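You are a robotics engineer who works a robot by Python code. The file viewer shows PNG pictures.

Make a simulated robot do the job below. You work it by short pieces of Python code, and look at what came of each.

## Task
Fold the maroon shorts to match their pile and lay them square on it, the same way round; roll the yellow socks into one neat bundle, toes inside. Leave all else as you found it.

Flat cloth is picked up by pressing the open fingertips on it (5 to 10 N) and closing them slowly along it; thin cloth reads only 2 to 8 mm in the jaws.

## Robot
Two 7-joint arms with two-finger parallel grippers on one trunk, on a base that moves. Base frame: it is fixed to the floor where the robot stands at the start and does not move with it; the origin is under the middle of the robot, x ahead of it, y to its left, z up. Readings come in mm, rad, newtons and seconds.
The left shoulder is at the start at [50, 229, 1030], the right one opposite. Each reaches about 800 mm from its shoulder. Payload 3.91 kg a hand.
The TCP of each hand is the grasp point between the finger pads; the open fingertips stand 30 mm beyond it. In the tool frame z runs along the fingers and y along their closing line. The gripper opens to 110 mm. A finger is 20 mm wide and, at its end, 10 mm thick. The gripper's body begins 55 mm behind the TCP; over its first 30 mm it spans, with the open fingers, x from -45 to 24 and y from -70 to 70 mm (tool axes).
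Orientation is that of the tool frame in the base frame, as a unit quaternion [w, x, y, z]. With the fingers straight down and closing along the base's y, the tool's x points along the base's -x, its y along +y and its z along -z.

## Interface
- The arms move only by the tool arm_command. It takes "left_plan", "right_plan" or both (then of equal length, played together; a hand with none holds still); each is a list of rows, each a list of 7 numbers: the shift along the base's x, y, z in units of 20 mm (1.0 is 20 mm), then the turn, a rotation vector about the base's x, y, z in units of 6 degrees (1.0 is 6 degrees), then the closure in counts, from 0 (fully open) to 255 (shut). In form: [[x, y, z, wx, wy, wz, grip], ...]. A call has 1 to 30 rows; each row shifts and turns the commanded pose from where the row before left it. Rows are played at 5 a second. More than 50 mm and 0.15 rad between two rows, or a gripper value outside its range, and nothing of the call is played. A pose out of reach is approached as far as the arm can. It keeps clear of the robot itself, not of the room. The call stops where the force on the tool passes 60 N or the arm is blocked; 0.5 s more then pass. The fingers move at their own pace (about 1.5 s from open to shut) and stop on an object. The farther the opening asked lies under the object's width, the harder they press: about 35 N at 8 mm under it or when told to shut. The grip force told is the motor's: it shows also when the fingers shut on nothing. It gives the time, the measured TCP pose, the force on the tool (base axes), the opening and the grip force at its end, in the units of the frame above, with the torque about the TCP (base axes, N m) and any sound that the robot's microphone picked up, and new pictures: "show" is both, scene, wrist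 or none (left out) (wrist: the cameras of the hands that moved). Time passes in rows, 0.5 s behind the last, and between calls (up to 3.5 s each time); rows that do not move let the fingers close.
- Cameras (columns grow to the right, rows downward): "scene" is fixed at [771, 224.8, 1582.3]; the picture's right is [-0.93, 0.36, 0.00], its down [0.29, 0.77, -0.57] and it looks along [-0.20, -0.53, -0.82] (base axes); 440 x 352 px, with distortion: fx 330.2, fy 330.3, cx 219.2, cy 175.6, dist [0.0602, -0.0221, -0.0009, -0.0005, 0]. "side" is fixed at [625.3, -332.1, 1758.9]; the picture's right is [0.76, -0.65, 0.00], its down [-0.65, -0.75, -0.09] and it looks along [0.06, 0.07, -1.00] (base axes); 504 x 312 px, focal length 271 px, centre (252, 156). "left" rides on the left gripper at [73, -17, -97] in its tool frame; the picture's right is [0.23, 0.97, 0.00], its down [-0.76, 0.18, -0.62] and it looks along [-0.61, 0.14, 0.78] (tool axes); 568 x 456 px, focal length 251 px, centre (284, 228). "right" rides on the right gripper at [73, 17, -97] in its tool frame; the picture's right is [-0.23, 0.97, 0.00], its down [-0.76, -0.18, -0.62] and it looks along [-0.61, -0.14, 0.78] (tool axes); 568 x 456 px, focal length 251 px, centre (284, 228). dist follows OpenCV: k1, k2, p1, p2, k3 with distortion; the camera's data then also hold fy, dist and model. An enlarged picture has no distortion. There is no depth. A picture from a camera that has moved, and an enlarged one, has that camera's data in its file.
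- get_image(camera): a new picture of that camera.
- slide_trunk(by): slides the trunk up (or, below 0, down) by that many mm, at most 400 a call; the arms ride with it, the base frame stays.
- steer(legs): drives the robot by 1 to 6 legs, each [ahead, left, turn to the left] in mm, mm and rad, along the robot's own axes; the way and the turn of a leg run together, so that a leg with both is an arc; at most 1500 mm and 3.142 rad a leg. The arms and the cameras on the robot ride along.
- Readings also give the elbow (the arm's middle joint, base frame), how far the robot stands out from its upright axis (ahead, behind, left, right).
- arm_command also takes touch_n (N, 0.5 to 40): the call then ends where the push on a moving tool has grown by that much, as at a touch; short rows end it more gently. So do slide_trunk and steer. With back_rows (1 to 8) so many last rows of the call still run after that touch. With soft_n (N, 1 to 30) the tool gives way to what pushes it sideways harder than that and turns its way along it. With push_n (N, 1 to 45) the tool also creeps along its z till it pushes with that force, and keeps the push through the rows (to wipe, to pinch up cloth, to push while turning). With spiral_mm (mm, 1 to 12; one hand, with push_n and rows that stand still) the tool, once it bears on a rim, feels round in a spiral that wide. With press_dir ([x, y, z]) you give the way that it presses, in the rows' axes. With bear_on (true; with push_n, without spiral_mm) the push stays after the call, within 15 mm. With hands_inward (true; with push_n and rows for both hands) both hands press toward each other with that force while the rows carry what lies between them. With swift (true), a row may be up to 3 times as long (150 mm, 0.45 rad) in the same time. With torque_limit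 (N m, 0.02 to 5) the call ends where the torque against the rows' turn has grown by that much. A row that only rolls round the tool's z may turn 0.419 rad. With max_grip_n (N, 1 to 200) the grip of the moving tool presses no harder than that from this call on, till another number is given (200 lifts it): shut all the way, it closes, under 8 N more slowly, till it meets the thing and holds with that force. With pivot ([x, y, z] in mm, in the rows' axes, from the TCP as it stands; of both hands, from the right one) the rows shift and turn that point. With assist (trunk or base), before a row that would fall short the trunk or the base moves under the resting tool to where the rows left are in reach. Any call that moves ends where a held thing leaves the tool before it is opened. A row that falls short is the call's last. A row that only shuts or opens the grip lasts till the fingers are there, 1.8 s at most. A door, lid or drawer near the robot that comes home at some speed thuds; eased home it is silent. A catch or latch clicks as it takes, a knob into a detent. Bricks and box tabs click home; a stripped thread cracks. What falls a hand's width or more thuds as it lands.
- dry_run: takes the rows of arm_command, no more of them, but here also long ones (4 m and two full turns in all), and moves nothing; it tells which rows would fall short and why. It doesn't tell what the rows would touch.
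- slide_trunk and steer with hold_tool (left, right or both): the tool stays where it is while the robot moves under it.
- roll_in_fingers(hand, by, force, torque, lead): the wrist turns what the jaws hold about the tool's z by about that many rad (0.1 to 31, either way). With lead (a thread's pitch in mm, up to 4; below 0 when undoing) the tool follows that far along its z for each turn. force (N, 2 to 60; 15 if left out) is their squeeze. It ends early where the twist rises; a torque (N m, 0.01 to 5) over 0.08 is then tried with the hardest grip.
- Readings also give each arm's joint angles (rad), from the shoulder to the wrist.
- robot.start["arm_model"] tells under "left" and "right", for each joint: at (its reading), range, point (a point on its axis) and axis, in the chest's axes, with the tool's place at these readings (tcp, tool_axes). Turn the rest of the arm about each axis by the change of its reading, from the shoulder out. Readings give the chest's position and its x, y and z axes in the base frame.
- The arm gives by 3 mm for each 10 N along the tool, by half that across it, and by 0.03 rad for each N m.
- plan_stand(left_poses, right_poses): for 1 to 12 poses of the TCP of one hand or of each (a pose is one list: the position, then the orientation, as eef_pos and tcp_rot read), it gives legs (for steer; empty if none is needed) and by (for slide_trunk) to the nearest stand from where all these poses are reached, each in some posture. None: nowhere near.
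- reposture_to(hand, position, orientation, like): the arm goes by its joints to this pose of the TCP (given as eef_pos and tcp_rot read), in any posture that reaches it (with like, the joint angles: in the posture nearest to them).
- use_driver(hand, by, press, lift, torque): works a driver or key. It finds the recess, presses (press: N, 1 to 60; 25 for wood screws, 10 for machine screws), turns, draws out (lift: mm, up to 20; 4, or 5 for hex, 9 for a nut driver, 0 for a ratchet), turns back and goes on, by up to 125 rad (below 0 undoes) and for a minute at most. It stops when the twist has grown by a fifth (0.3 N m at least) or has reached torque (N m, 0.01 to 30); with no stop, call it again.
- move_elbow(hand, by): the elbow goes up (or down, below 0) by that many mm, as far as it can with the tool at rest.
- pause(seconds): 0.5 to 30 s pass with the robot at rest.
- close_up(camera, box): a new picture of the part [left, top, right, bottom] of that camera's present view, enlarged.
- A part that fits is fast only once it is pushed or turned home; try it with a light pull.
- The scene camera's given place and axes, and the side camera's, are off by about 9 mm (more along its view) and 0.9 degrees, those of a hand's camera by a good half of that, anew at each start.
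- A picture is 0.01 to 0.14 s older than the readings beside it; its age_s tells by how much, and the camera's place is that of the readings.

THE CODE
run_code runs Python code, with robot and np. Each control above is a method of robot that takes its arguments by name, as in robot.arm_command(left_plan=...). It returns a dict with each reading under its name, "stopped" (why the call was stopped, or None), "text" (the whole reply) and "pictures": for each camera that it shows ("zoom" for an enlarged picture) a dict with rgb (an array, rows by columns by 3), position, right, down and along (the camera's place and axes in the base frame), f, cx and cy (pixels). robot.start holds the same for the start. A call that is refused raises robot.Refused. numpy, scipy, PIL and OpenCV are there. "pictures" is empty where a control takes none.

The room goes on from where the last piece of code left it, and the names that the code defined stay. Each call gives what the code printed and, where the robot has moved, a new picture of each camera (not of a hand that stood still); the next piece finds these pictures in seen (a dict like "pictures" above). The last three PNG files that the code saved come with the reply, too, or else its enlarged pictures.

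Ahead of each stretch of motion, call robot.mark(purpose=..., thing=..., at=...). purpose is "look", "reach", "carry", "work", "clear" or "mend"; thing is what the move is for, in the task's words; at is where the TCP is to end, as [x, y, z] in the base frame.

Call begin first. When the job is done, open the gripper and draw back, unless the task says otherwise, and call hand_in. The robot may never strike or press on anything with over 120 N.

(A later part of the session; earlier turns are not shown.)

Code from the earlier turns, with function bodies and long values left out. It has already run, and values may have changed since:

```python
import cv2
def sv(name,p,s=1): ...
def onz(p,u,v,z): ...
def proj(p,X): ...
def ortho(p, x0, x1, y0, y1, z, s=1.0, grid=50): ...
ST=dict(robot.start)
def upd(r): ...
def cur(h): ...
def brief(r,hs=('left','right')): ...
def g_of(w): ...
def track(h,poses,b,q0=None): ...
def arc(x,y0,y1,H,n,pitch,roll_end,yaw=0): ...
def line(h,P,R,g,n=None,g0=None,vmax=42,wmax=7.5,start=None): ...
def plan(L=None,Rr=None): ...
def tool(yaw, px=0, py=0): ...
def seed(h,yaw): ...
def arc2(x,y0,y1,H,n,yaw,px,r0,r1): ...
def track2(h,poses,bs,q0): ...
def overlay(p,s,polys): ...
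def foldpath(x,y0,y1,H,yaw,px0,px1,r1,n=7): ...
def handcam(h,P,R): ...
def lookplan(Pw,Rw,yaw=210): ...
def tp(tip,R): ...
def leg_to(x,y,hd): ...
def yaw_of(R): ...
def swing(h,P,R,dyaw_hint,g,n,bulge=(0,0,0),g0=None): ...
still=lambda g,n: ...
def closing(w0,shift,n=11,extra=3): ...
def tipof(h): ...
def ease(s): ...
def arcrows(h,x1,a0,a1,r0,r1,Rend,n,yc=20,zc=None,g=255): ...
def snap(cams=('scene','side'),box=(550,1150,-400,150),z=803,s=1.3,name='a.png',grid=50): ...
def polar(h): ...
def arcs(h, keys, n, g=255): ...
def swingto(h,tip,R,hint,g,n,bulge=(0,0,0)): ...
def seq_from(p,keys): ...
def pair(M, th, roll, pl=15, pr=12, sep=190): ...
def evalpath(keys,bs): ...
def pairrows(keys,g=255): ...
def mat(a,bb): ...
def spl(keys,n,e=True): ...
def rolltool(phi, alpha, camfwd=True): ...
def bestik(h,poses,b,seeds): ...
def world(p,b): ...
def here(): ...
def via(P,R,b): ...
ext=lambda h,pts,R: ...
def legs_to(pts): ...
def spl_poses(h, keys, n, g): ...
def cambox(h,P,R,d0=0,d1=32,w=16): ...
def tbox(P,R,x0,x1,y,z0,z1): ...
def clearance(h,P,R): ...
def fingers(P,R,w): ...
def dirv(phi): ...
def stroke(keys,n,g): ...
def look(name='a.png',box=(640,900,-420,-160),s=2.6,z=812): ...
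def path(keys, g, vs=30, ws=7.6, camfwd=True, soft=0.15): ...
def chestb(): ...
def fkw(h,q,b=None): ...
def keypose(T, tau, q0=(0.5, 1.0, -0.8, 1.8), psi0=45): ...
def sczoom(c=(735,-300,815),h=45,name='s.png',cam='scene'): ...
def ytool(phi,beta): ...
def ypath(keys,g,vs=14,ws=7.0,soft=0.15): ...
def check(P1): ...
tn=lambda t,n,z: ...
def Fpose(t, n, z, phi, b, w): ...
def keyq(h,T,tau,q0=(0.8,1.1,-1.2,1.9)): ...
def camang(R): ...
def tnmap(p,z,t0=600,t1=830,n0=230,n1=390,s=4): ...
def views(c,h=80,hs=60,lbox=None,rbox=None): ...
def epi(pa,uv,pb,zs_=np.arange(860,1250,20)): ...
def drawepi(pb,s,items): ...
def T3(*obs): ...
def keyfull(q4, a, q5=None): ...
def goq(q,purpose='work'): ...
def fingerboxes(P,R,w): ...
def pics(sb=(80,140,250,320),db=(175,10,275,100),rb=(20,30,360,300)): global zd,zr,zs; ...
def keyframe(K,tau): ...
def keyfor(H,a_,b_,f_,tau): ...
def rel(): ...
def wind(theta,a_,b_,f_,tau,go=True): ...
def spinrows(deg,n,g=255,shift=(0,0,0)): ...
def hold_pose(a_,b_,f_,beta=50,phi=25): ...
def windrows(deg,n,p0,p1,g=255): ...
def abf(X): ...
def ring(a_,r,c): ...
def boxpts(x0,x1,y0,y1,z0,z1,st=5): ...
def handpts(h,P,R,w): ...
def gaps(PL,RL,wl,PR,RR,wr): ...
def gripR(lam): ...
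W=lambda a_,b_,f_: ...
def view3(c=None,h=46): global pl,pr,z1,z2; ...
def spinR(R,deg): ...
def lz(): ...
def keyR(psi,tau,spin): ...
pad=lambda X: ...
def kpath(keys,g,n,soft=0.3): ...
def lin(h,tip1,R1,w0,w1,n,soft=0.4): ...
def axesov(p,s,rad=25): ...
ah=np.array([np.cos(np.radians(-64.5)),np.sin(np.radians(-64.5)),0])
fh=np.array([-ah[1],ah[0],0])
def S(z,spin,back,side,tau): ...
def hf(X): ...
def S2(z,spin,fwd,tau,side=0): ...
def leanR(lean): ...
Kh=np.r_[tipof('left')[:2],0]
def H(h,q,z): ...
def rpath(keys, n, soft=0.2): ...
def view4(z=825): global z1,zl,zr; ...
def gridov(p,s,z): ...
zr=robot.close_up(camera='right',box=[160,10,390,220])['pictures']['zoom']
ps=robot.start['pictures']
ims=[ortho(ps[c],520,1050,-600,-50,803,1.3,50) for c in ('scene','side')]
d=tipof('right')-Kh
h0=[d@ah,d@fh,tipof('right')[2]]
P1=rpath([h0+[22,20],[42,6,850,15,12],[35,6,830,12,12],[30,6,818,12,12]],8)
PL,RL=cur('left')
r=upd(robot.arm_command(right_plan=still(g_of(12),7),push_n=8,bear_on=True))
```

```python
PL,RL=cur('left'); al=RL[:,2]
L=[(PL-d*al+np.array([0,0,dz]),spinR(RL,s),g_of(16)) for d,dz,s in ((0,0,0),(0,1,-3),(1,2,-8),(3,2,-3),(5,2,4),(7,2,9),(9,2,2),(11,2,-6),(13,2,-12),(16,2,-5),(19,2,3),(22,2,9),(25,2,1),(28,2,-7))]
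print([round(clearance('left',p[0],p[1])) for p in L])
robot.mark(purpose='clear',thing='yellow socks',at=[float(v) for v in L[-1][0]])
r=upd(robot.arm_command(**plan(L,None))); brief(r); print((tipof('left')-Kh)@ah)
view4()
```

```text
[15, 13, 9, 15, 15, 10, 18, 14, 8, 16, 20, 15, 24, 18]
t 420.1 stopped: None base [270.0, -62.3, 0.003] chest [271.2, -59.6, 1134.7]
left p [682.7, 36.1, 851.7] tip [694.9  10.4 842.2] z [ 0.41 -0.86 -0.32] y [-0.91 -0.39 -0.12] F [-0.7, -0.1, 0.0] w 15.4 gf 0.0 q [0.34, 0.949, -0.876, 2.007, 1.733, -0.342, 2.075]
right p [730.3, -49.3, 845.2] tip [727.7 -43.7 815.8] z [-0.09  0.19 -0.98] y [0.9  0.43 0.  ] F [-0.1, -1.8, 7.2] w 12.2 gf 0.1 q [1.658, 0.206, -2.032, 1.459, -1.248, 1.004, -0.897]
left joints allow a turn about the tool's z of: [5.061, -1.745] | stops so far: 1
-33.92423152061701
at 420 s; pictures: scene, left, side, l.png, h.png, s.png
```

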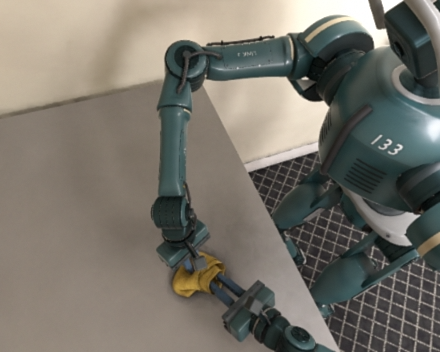

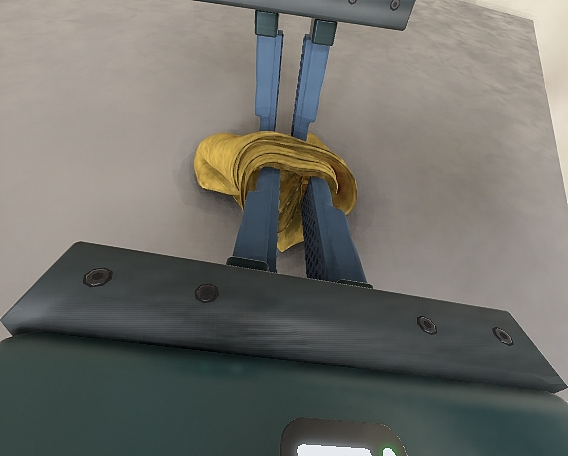

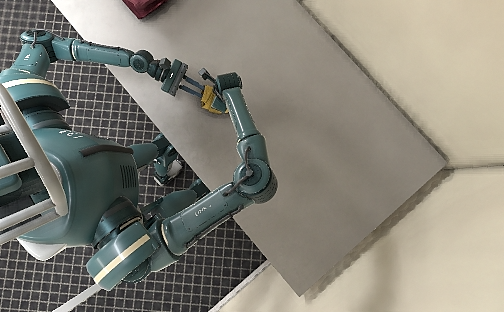

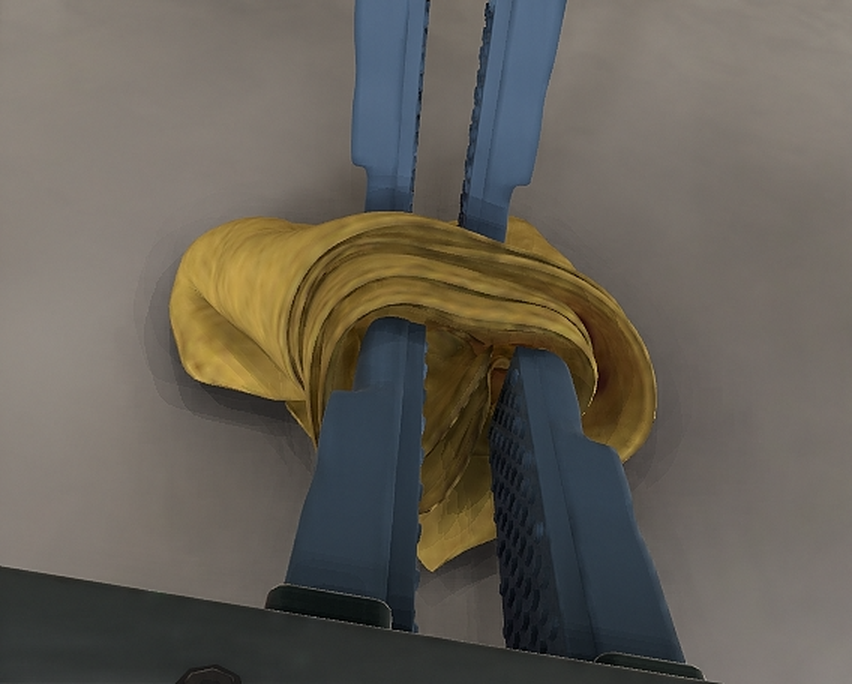

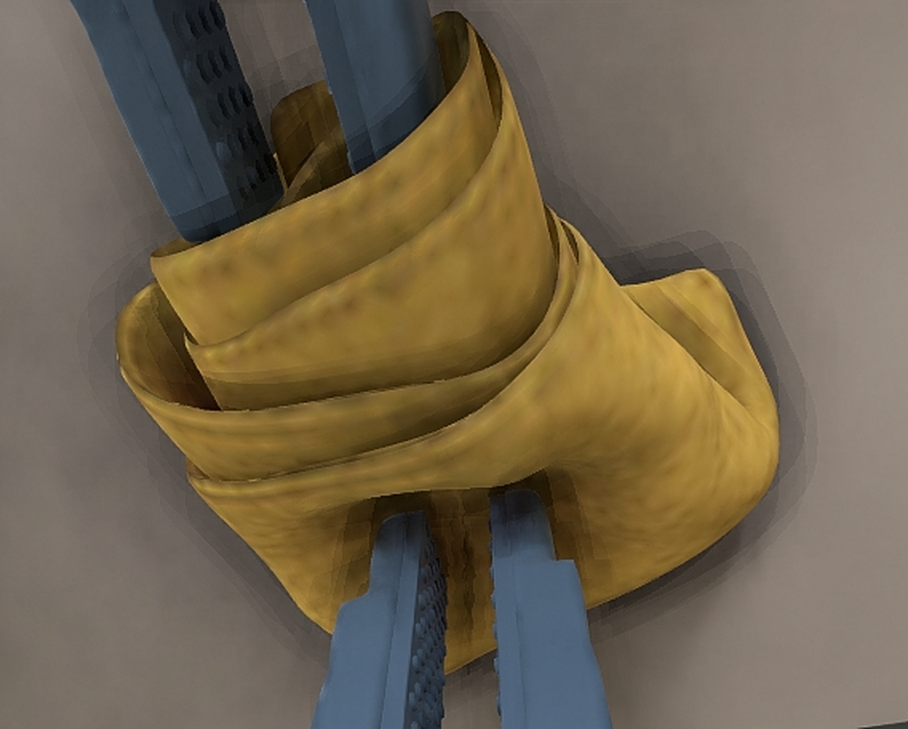

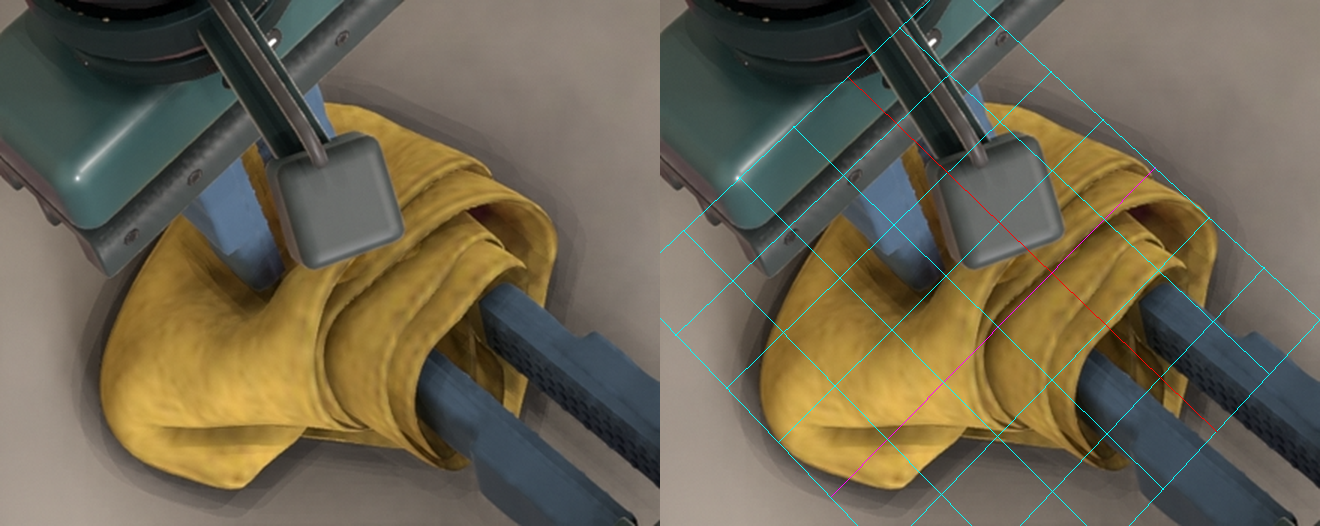

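```python
PL,RL=cur('left'); al=RL[:,2]; PR,RR=cur('right'); Rm=spinR(RL,7)
dl=[(2,-9),(6,-4),(11,2),(18,2),(26,0),(33,0),(39,0),(44,0),(48,0),(51,0),(53,0),(54,0),(55,0),(55,0)]
L=[(PL-d*al,spinR(Rm,s),g_of(16)) for d,s in dl]
d=tipof('right')-Kh; h0=[d@ah,d@fh,tipof('right')[2]]
lift=rpath([h0+[12,12],[h0[0]+1,h0[1],828,12,14],[h0[0]+3,h0[1],848,14,18],[48,h0[1],875,19,30],[75,h0[1],900,24,45]],9,soft=0.5)
Rr=[(PR,RR,g_of(12))]*5+lift
print([gaps(l[0],l[1],16,p[0],p[1],12)[:2] for l,p in zip(L,Rr)][::3]); print(robot.dry_run(**plan(L,Rr))['text'])
robot.mark(purpose='clear',thing='yellow socks',at=[float(v) for v in L[-1][0]])
r=upd(robot.arm_command(**plan(L[:5],None))); brief(r,('left',))
robot.mark(purpose='clear',thing='yellow socks',at=[float(v) for v in lift[-1][0]])
r=upd(robot.arm_command(**plan(L[5:],lift))); brief(r)
view4()
zr=robot.close_up(camera='right',box=[160,0,390,200])['pictures']['zoom']; sv('h.png',gridov(zr,1.8,820))
zl=robot.close_up(camera='left',box=[190,70,380,230])['pictures']['zoom']; sv('l.png',zl,1.7)
```

```text
[(56, 62), (72, 78), (92, 97), (114, 134), (146, 180)]
every row is in reach
t 421.5 stopped: None base [270.0, -62.3, 0.003] chest [271.1, -59.6, 1134.7]
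left p [671.2, 57.0, 858.8] tip [683.5  31.3 849.3] z [ 0.41 -0.86 -0.32] y [-0.9  -0.43 -0.01] F [0.3, 0.4, 1.1] w 15.4 gf 0.0 q [0.278, 1.028, -0.815, 2.053, 1.848, -0.346, 2.101]
left joints allow a turn about the tool's z of: [5.061, -1.745] | stops so far: 1
t 423.8 stopped: None base [270.0, -62.3, 0.003] chest [271.5, -59.4, 1134.7]
left p [663.0, 83.6, 870.3] tip [675.3  58.  860.8] z [ 0.41 -0.85 -0.32] y [-0.9  -0.43 -0.01] F [-0.4, -0.5, 0.0] w 15.4 gf 0.2 q [0.169, 1.101, -0.688, 2.082, 2.004, -0.384, 1.967]
right p [752.4, -95.7, 922.6] tip [747.  -84.7 895.2] z [-0.18  0.37 -0.91] y [ 0.9   0.43 -0.  ] F [-0.6, 0.9, -0.9] w 44.7 gf 0.1 q [1.684, 0.433, -1.859, 1.461, -1.047, 1.15, -1.143]
left joints allow a turn about the tool's z of: [5.061, -1.745] | right joints allow a turn about the tool's z of: [4.538, -1.92] | stops so far: 1
at 424 s; pictures: scene, right, left, side, s.png, h.png, l.png
```

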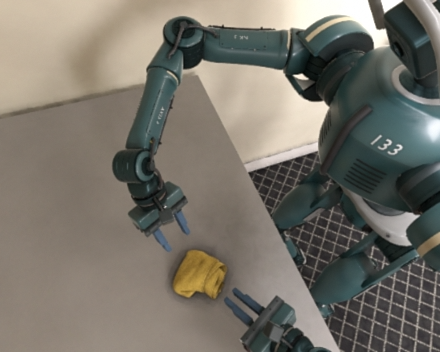

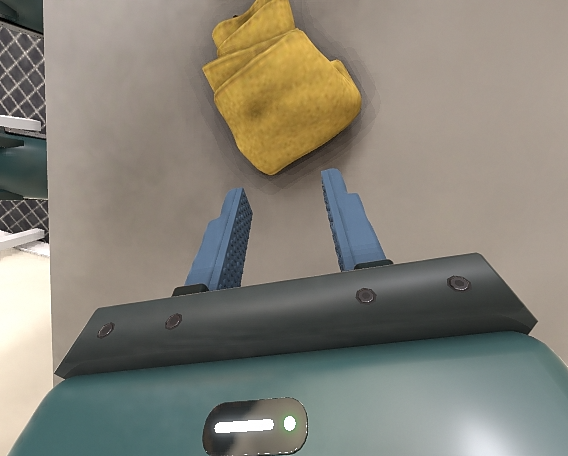

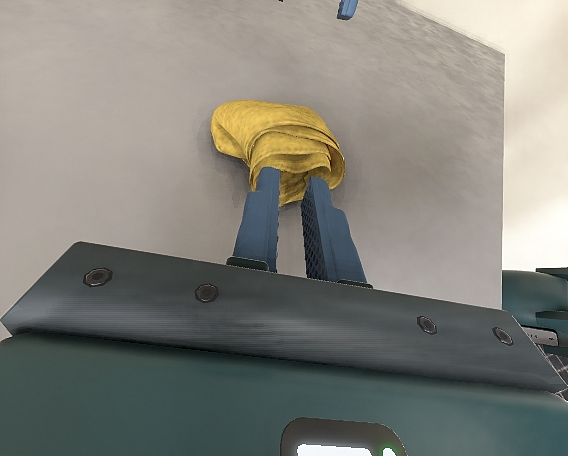

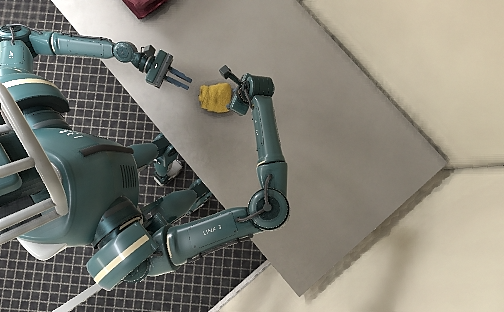

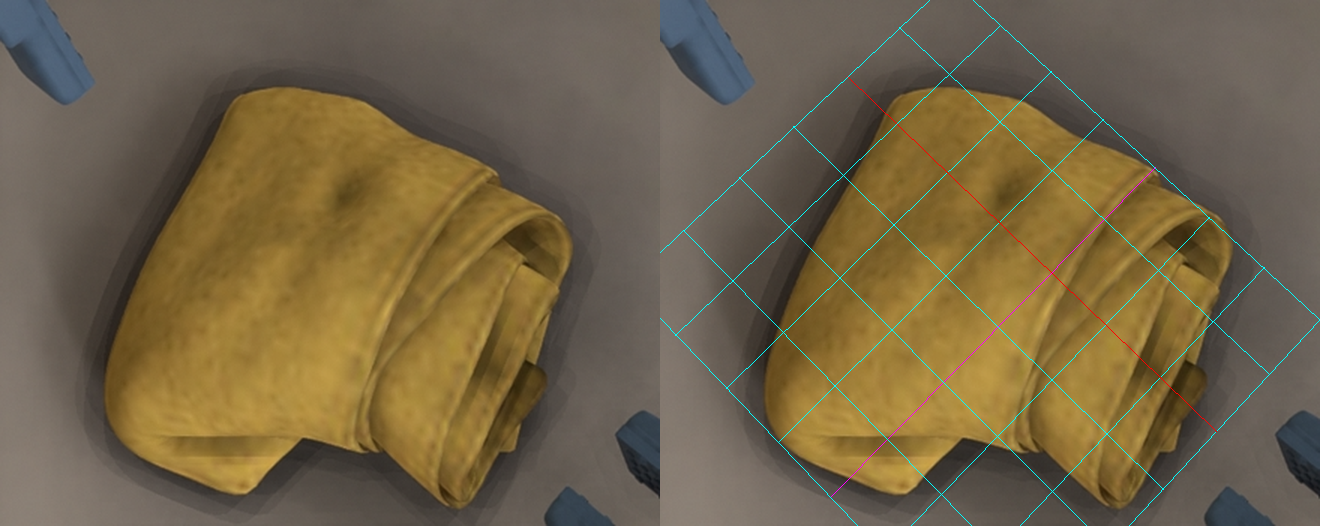

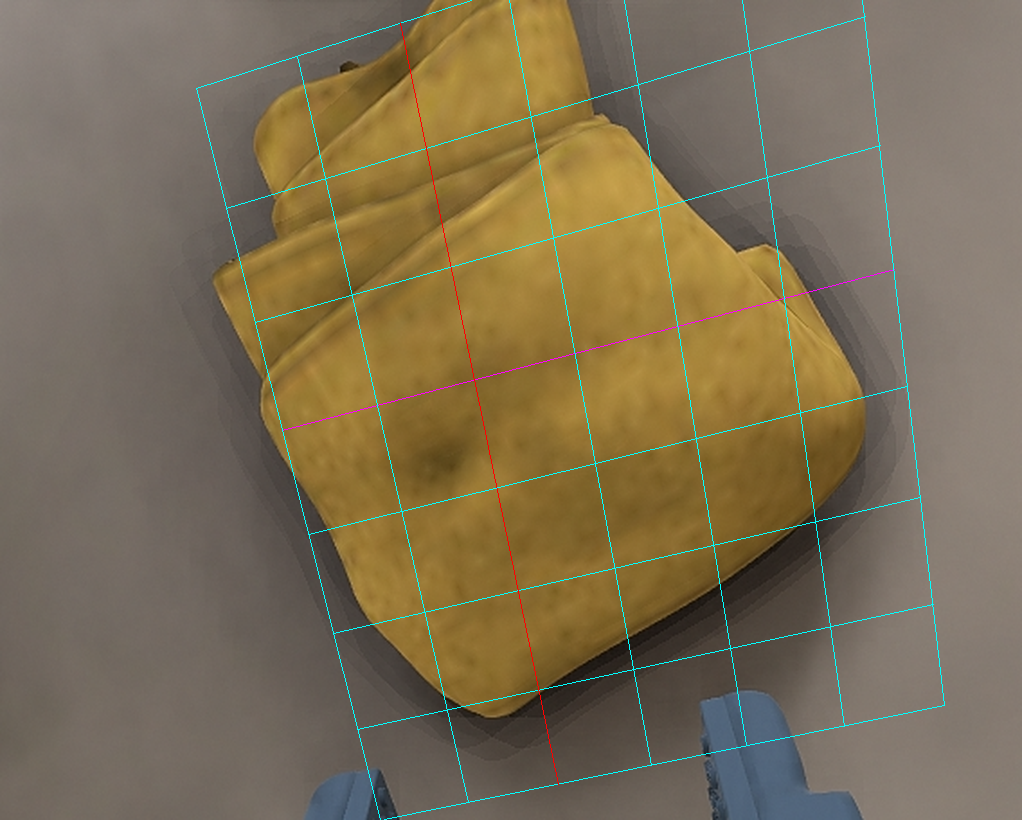

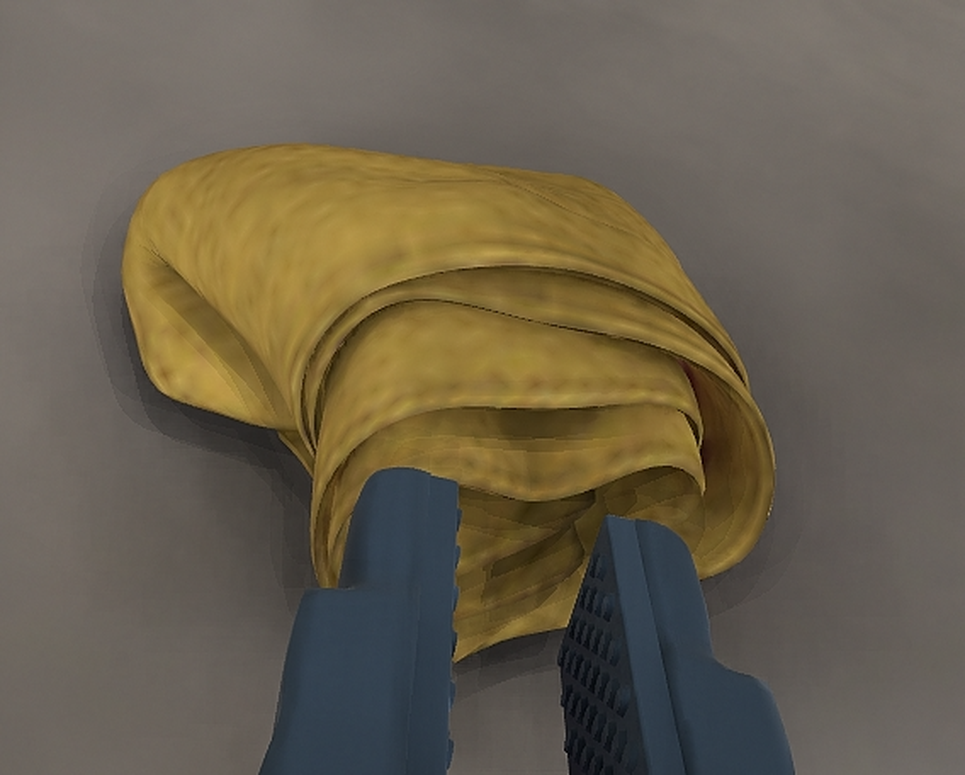

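```python
def outline(z=818,box=(630,820,-125,65),s=3.5):
    res=[];ims=[]
    for c in('scene','side'):
        p=robot.get_image(camera=c)['pictures'][c]; x0,x1,y0,y1=box
        uv=proj(p,np.array([[x,y,z] for x in(x0,x1) for y in(y0,y1)]))
        p=robot.close_up(camera=c,box=[int(uv[:,0].min()),int(uv[:,1].min()),int(uv[:,0].max()),int(uv[:,1].max())])['pictures']['zoom']
        hsv=cv2.cvtColor(p['rgb'],cv2.COLOR_RGB2HSV); m=((hsv[...,0]>14)&(hsv[...,0]<32)&(hsv[...,1]>120)).astype(np.uint8)
        cs=max(cv2.findContours(m,cv2.RETR_EXTERNAL,cv2.CHAIN_APPROX_NONE)[0],key=cv2.contourArea)[:,0]
        X=np.array([onz(p,u,v,z)[:2] for u,v in cs[::3]],np.float32)
        D=np.linalg.norm(X[:,None]-X[None],axis=2); rc=cv2.minAreaRect(X)
        print(c,'longest',round(float(D.max())),'rect',np.round(rc[1]),'angle',round(rc[2]),'centre',np.round(rc[0]),'area',round(cv2.contourArea(X)))
        ims.append(ortho(p,x0,x1,y0,y1,z,s,20)); res.append(X)
    sv('a.png',np.hstack(ims)); return res
O=outline()
z1=sczoom(c=H(-35,5,820),h=20,name='s.png',cam='scene')
z2=sczoom(c=H(0,5,820),h=24,name='d.png',cam='side')
```

```text
scene longest 130 rect [111. 112.] angle 46 centre [724. -17.] area 9898
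side longest 134 rect [108. 116.] angle 49 centre [720. -21.] area 9969
at 424 s; pictures: a.png, s.png, d.png
```

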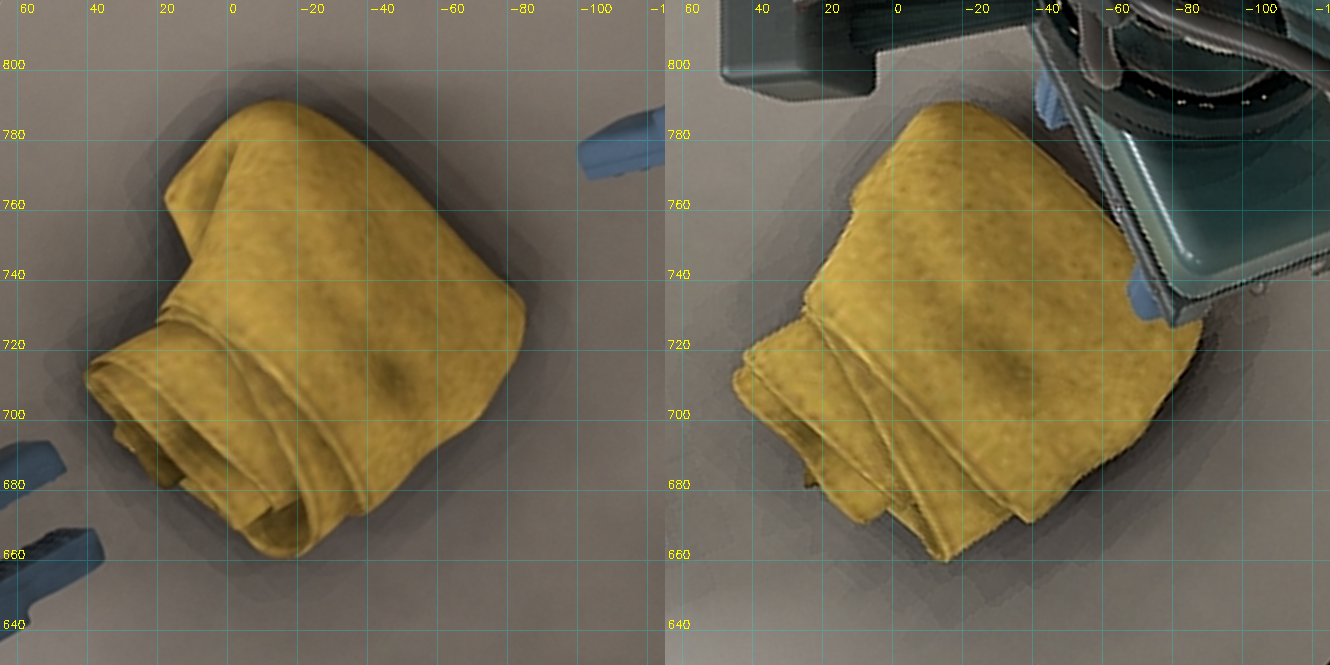

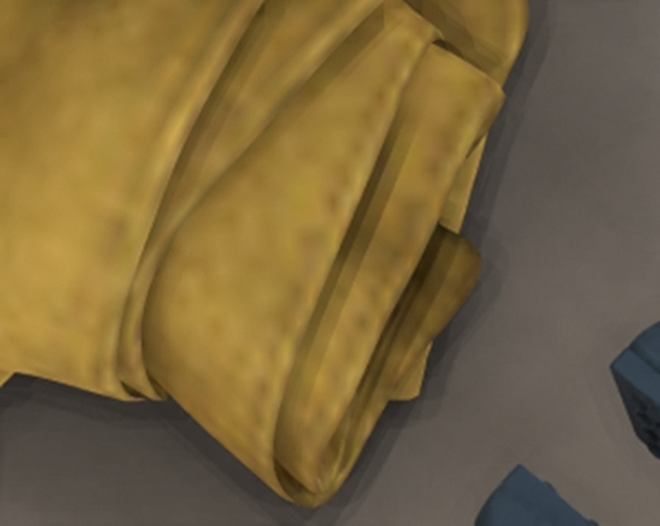

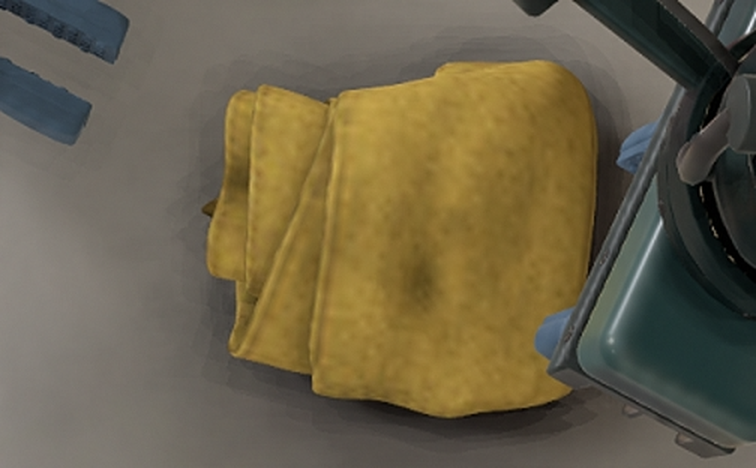

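```python
n=9
PL,RL=cur('left'); PR,RR=cur('right')
L=lin('left',tipof('left')+np.array([-5,45,130.]),keyR(-58,26,0),16,110,n,soft=0.6)
Rr=lin('right',tipof('right')+np.array([-10,-130,110.]),RR,45,110,n,soft=0.6)
print([round(clearance('left',p[0],p[1])) for p in L]); print(robot.dry_run(**plan(L,Rr))['text']); check(Rr)
qs,es=track2('left',[p[:2] for p in L],[chestb()]*len(L),np.array(ST['left_joint angles'])); print(np.round(qs[-1],2),fkw('left',qs[-1])[2].round())
robot.mark(purpose='clear',thing='yellow socks',at=[float(v) for v in Rr[-1][0]])
r=upd(robot.arm_command(**plan(L,Rr))); brief(r)
r=upd(robot.pause(seconds=3)); print(ST['left_gripper_width'],ST['right_gripper_width'])
O2=outline()
snap(box=(660,1060,340,700),z=840,s=1.7,name='p.png',grid=50)
z1=sczoom(c=(722,-19,818),h=36,name='s.png',cam='scene')
```

```text
[54, 67, 85, 106, 127, 147, 165, 179, 188]
every row is in reach
clear [161, 172, 185, 201, 217, 233, 247, 257, 264]
every row is in reach
[ 1.89  0.77 -1.8   1.57 -0.95  1.44 -1.27] 0.17 elbow y -490
[ 0.5   1.5  -0.67  2.36  1.82 -0.41  2.68] [ 349.  478. 1113.]
t 426.1 stopped: None base [270.0, -62.3, 0.003] chest [271.9, -60.4, 1133.3]
left p [654.3, 124.5, 1002.4] tip [668.4 101.5 989.3] z [ 0.47 -0.77 -0.44] y [-0.85 -0.53  0.01] F [0.2, -0.7, 0.0] w 110.0 gf 0.1 q [0.463, 1.513, -0.641, 2.365, 1.85, -0.405, 2.653]
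right p [742.9, -227.5, 1034.0] tip [ 737.6 -216.5 1006.6] z [-0.18  0.37 -0.91] y [ 0.9   0.43 -0.  ] F [-0.4, -0.7, 0.5] w 109.7 gf 0.1 q [1.89, 0.773, -1.796, 1.569, -0.944, 1.445, -1.271]
left joints allow a turn about the tool's z of: [5.585, -0.349] | right joints allow a turn about the tool's z of: [4.538, -1.745] | stops so far: 1
110.0 109.7
scene longest 130 rect [112. 112.] angle 45 centre [725. -17.] area 9878
side longest 135 rect [108. 116.] angle 49 centre [720. -21.] area 10291
at 429 s; pictures: scene, right, left, side, a.png, p.png, s.png
```

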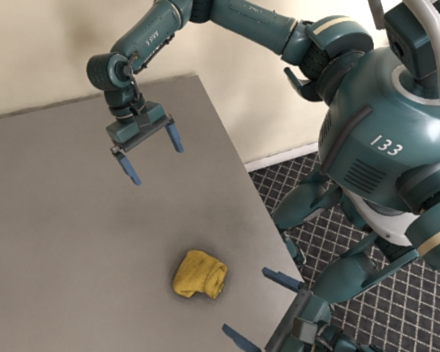

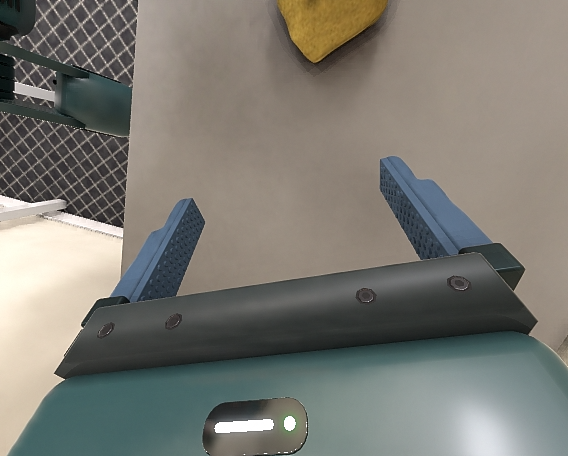

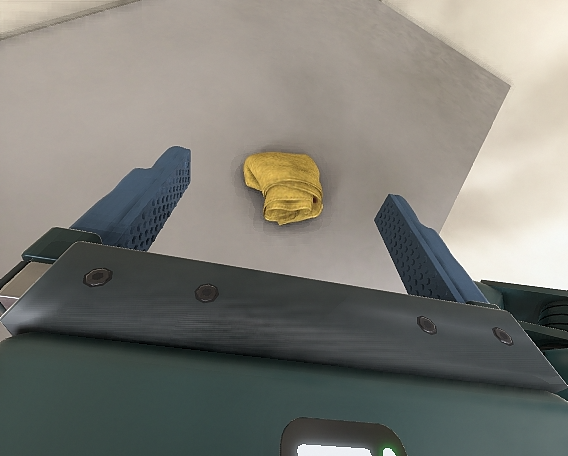

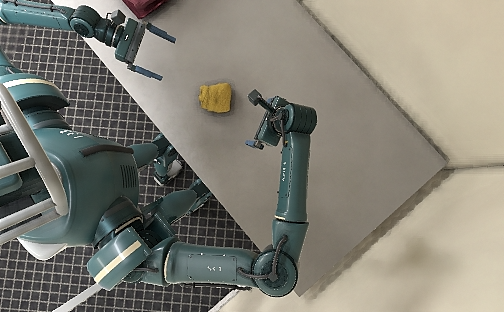

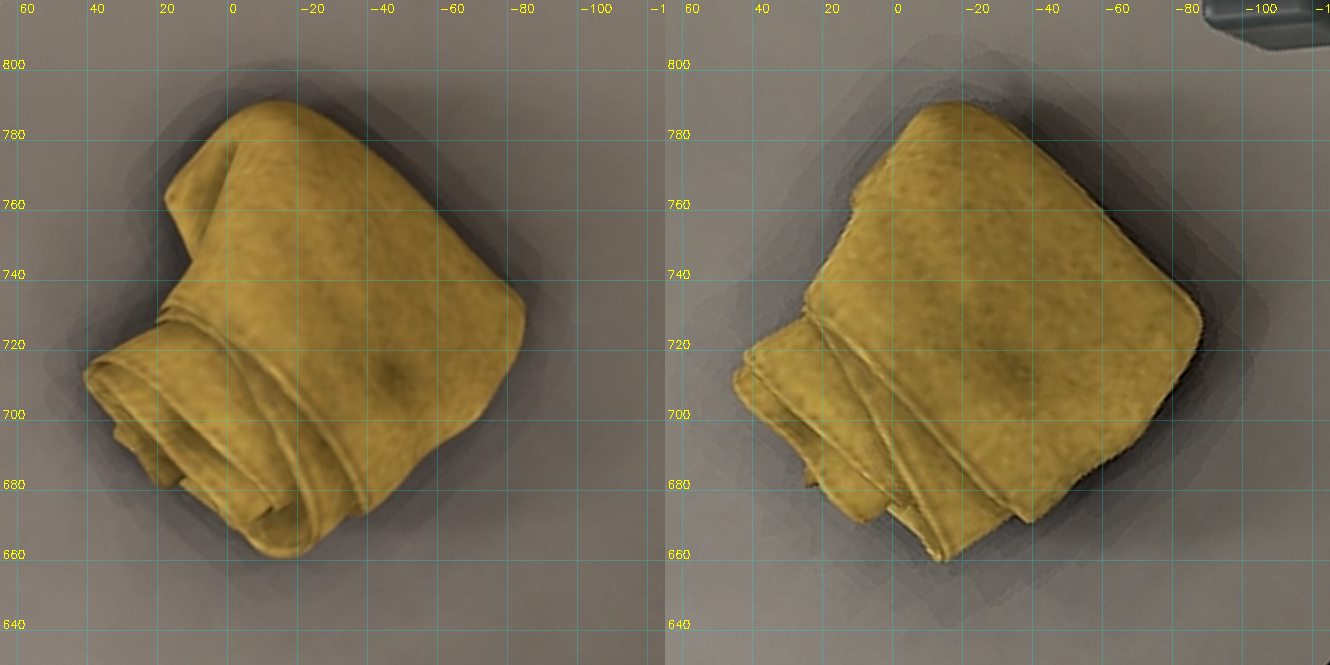

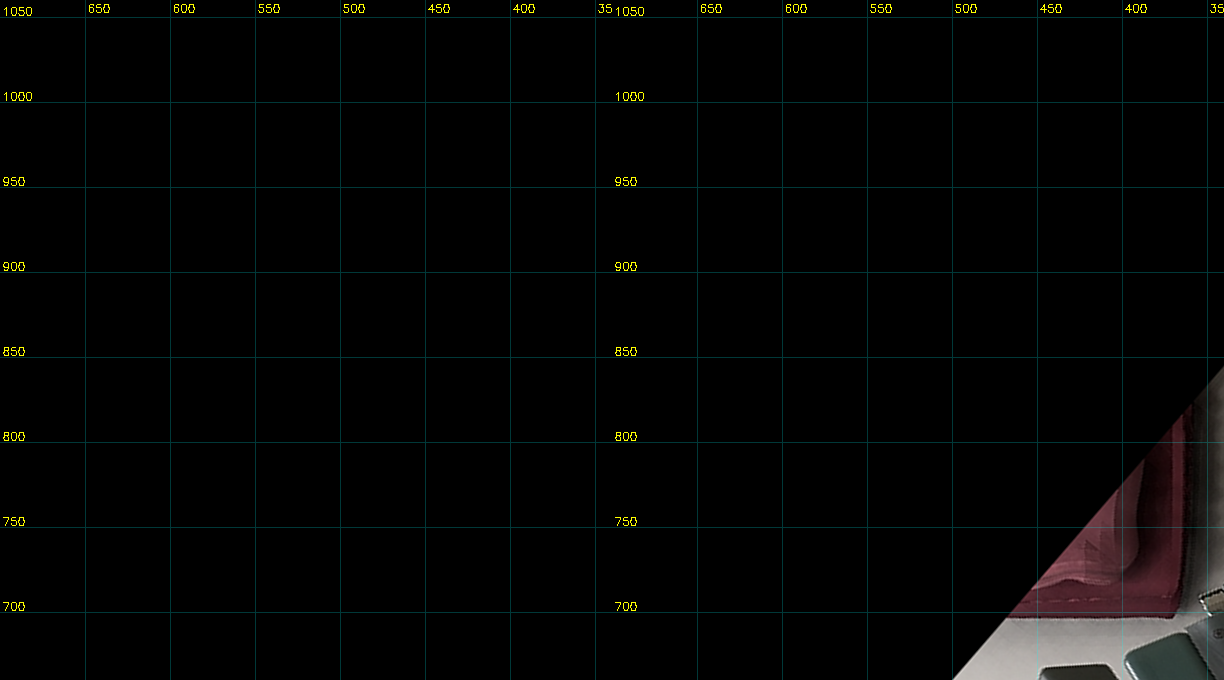

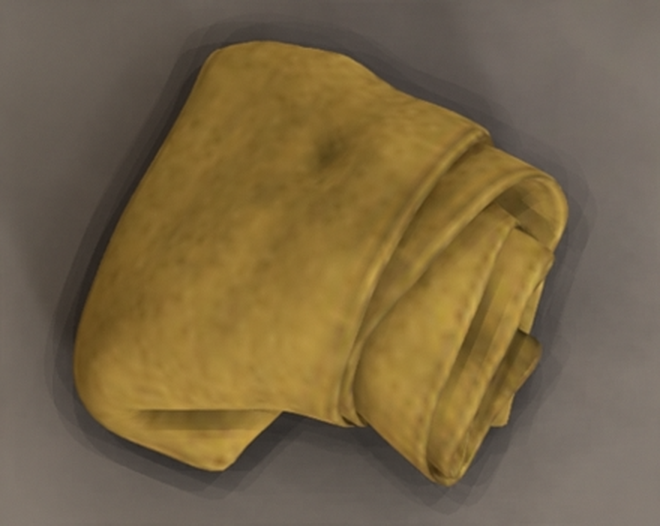

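```python
zl=robot.close_up(camera='left',box=[232,140,338,236])['pictures']['zoom']; sv('l.png',zl,1.5)
pn=robot.get_image(camera='side')['pictures']['side']
A=cv2.resize(robot.start['pictures']['side']['rgb'][0:45,105:195],None,fx=7,fy=7,interpolation=cv2.INTER_CUBIC)
B=cv2.resize(pn['rgb'][0:45,105:195],None,fx=7,fy=7,interpolation=cv2.INTER_CUBIC)
sv('p.png',np.hstack([A,B]))
zp=robot.close_up(camera='side',box=[115,0,180,40])['pictures']['zoom']; sv('q.png',np.clip(255*(zp['rgb']/255.)**0.7,0,255).astype(np.uint8),1.6)
```

```text
at 429 s; pictures: l.png, p.png, q.png
```

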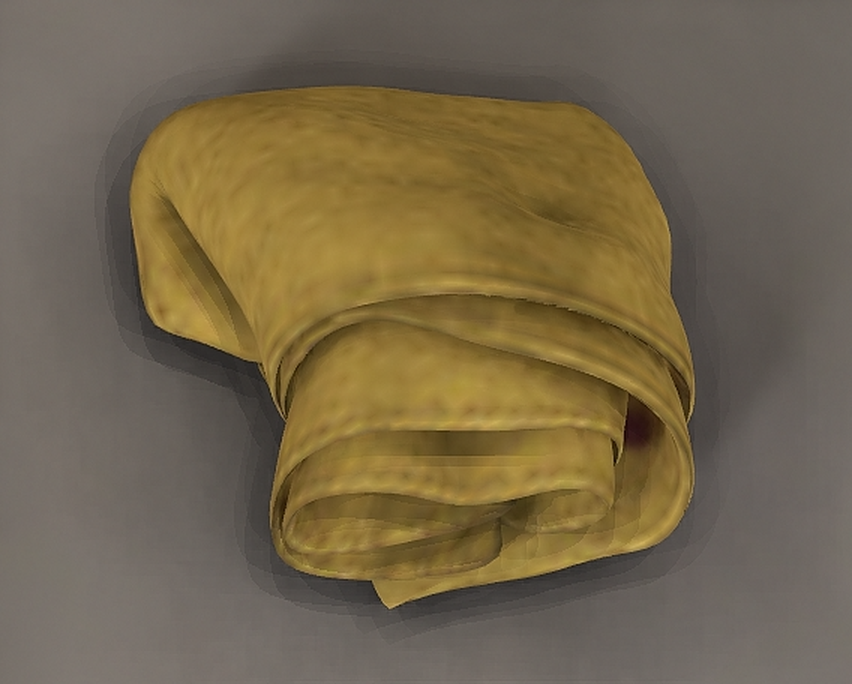

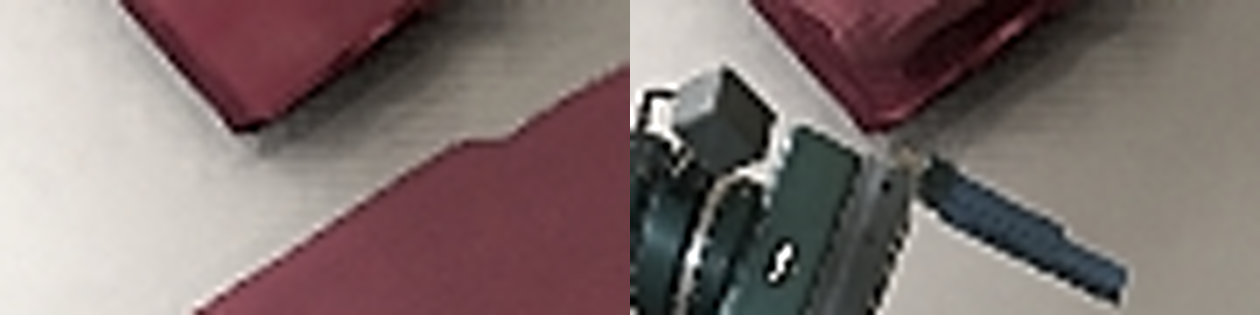

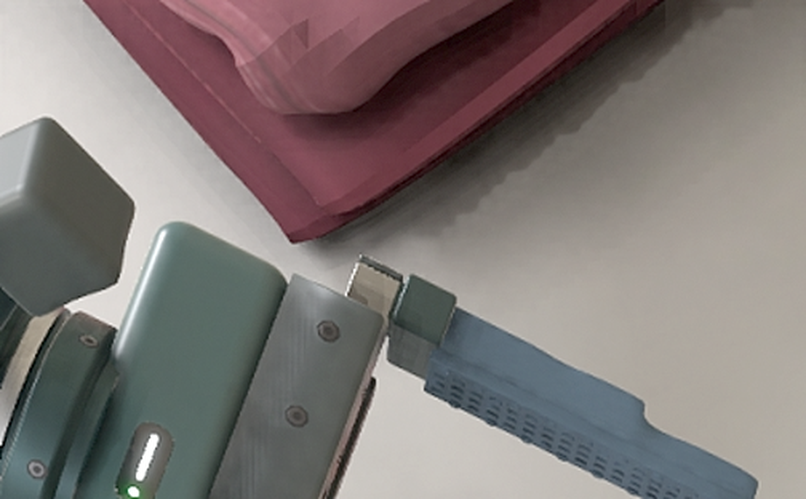

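Request:
hand_in()

```text
Handed in.
```

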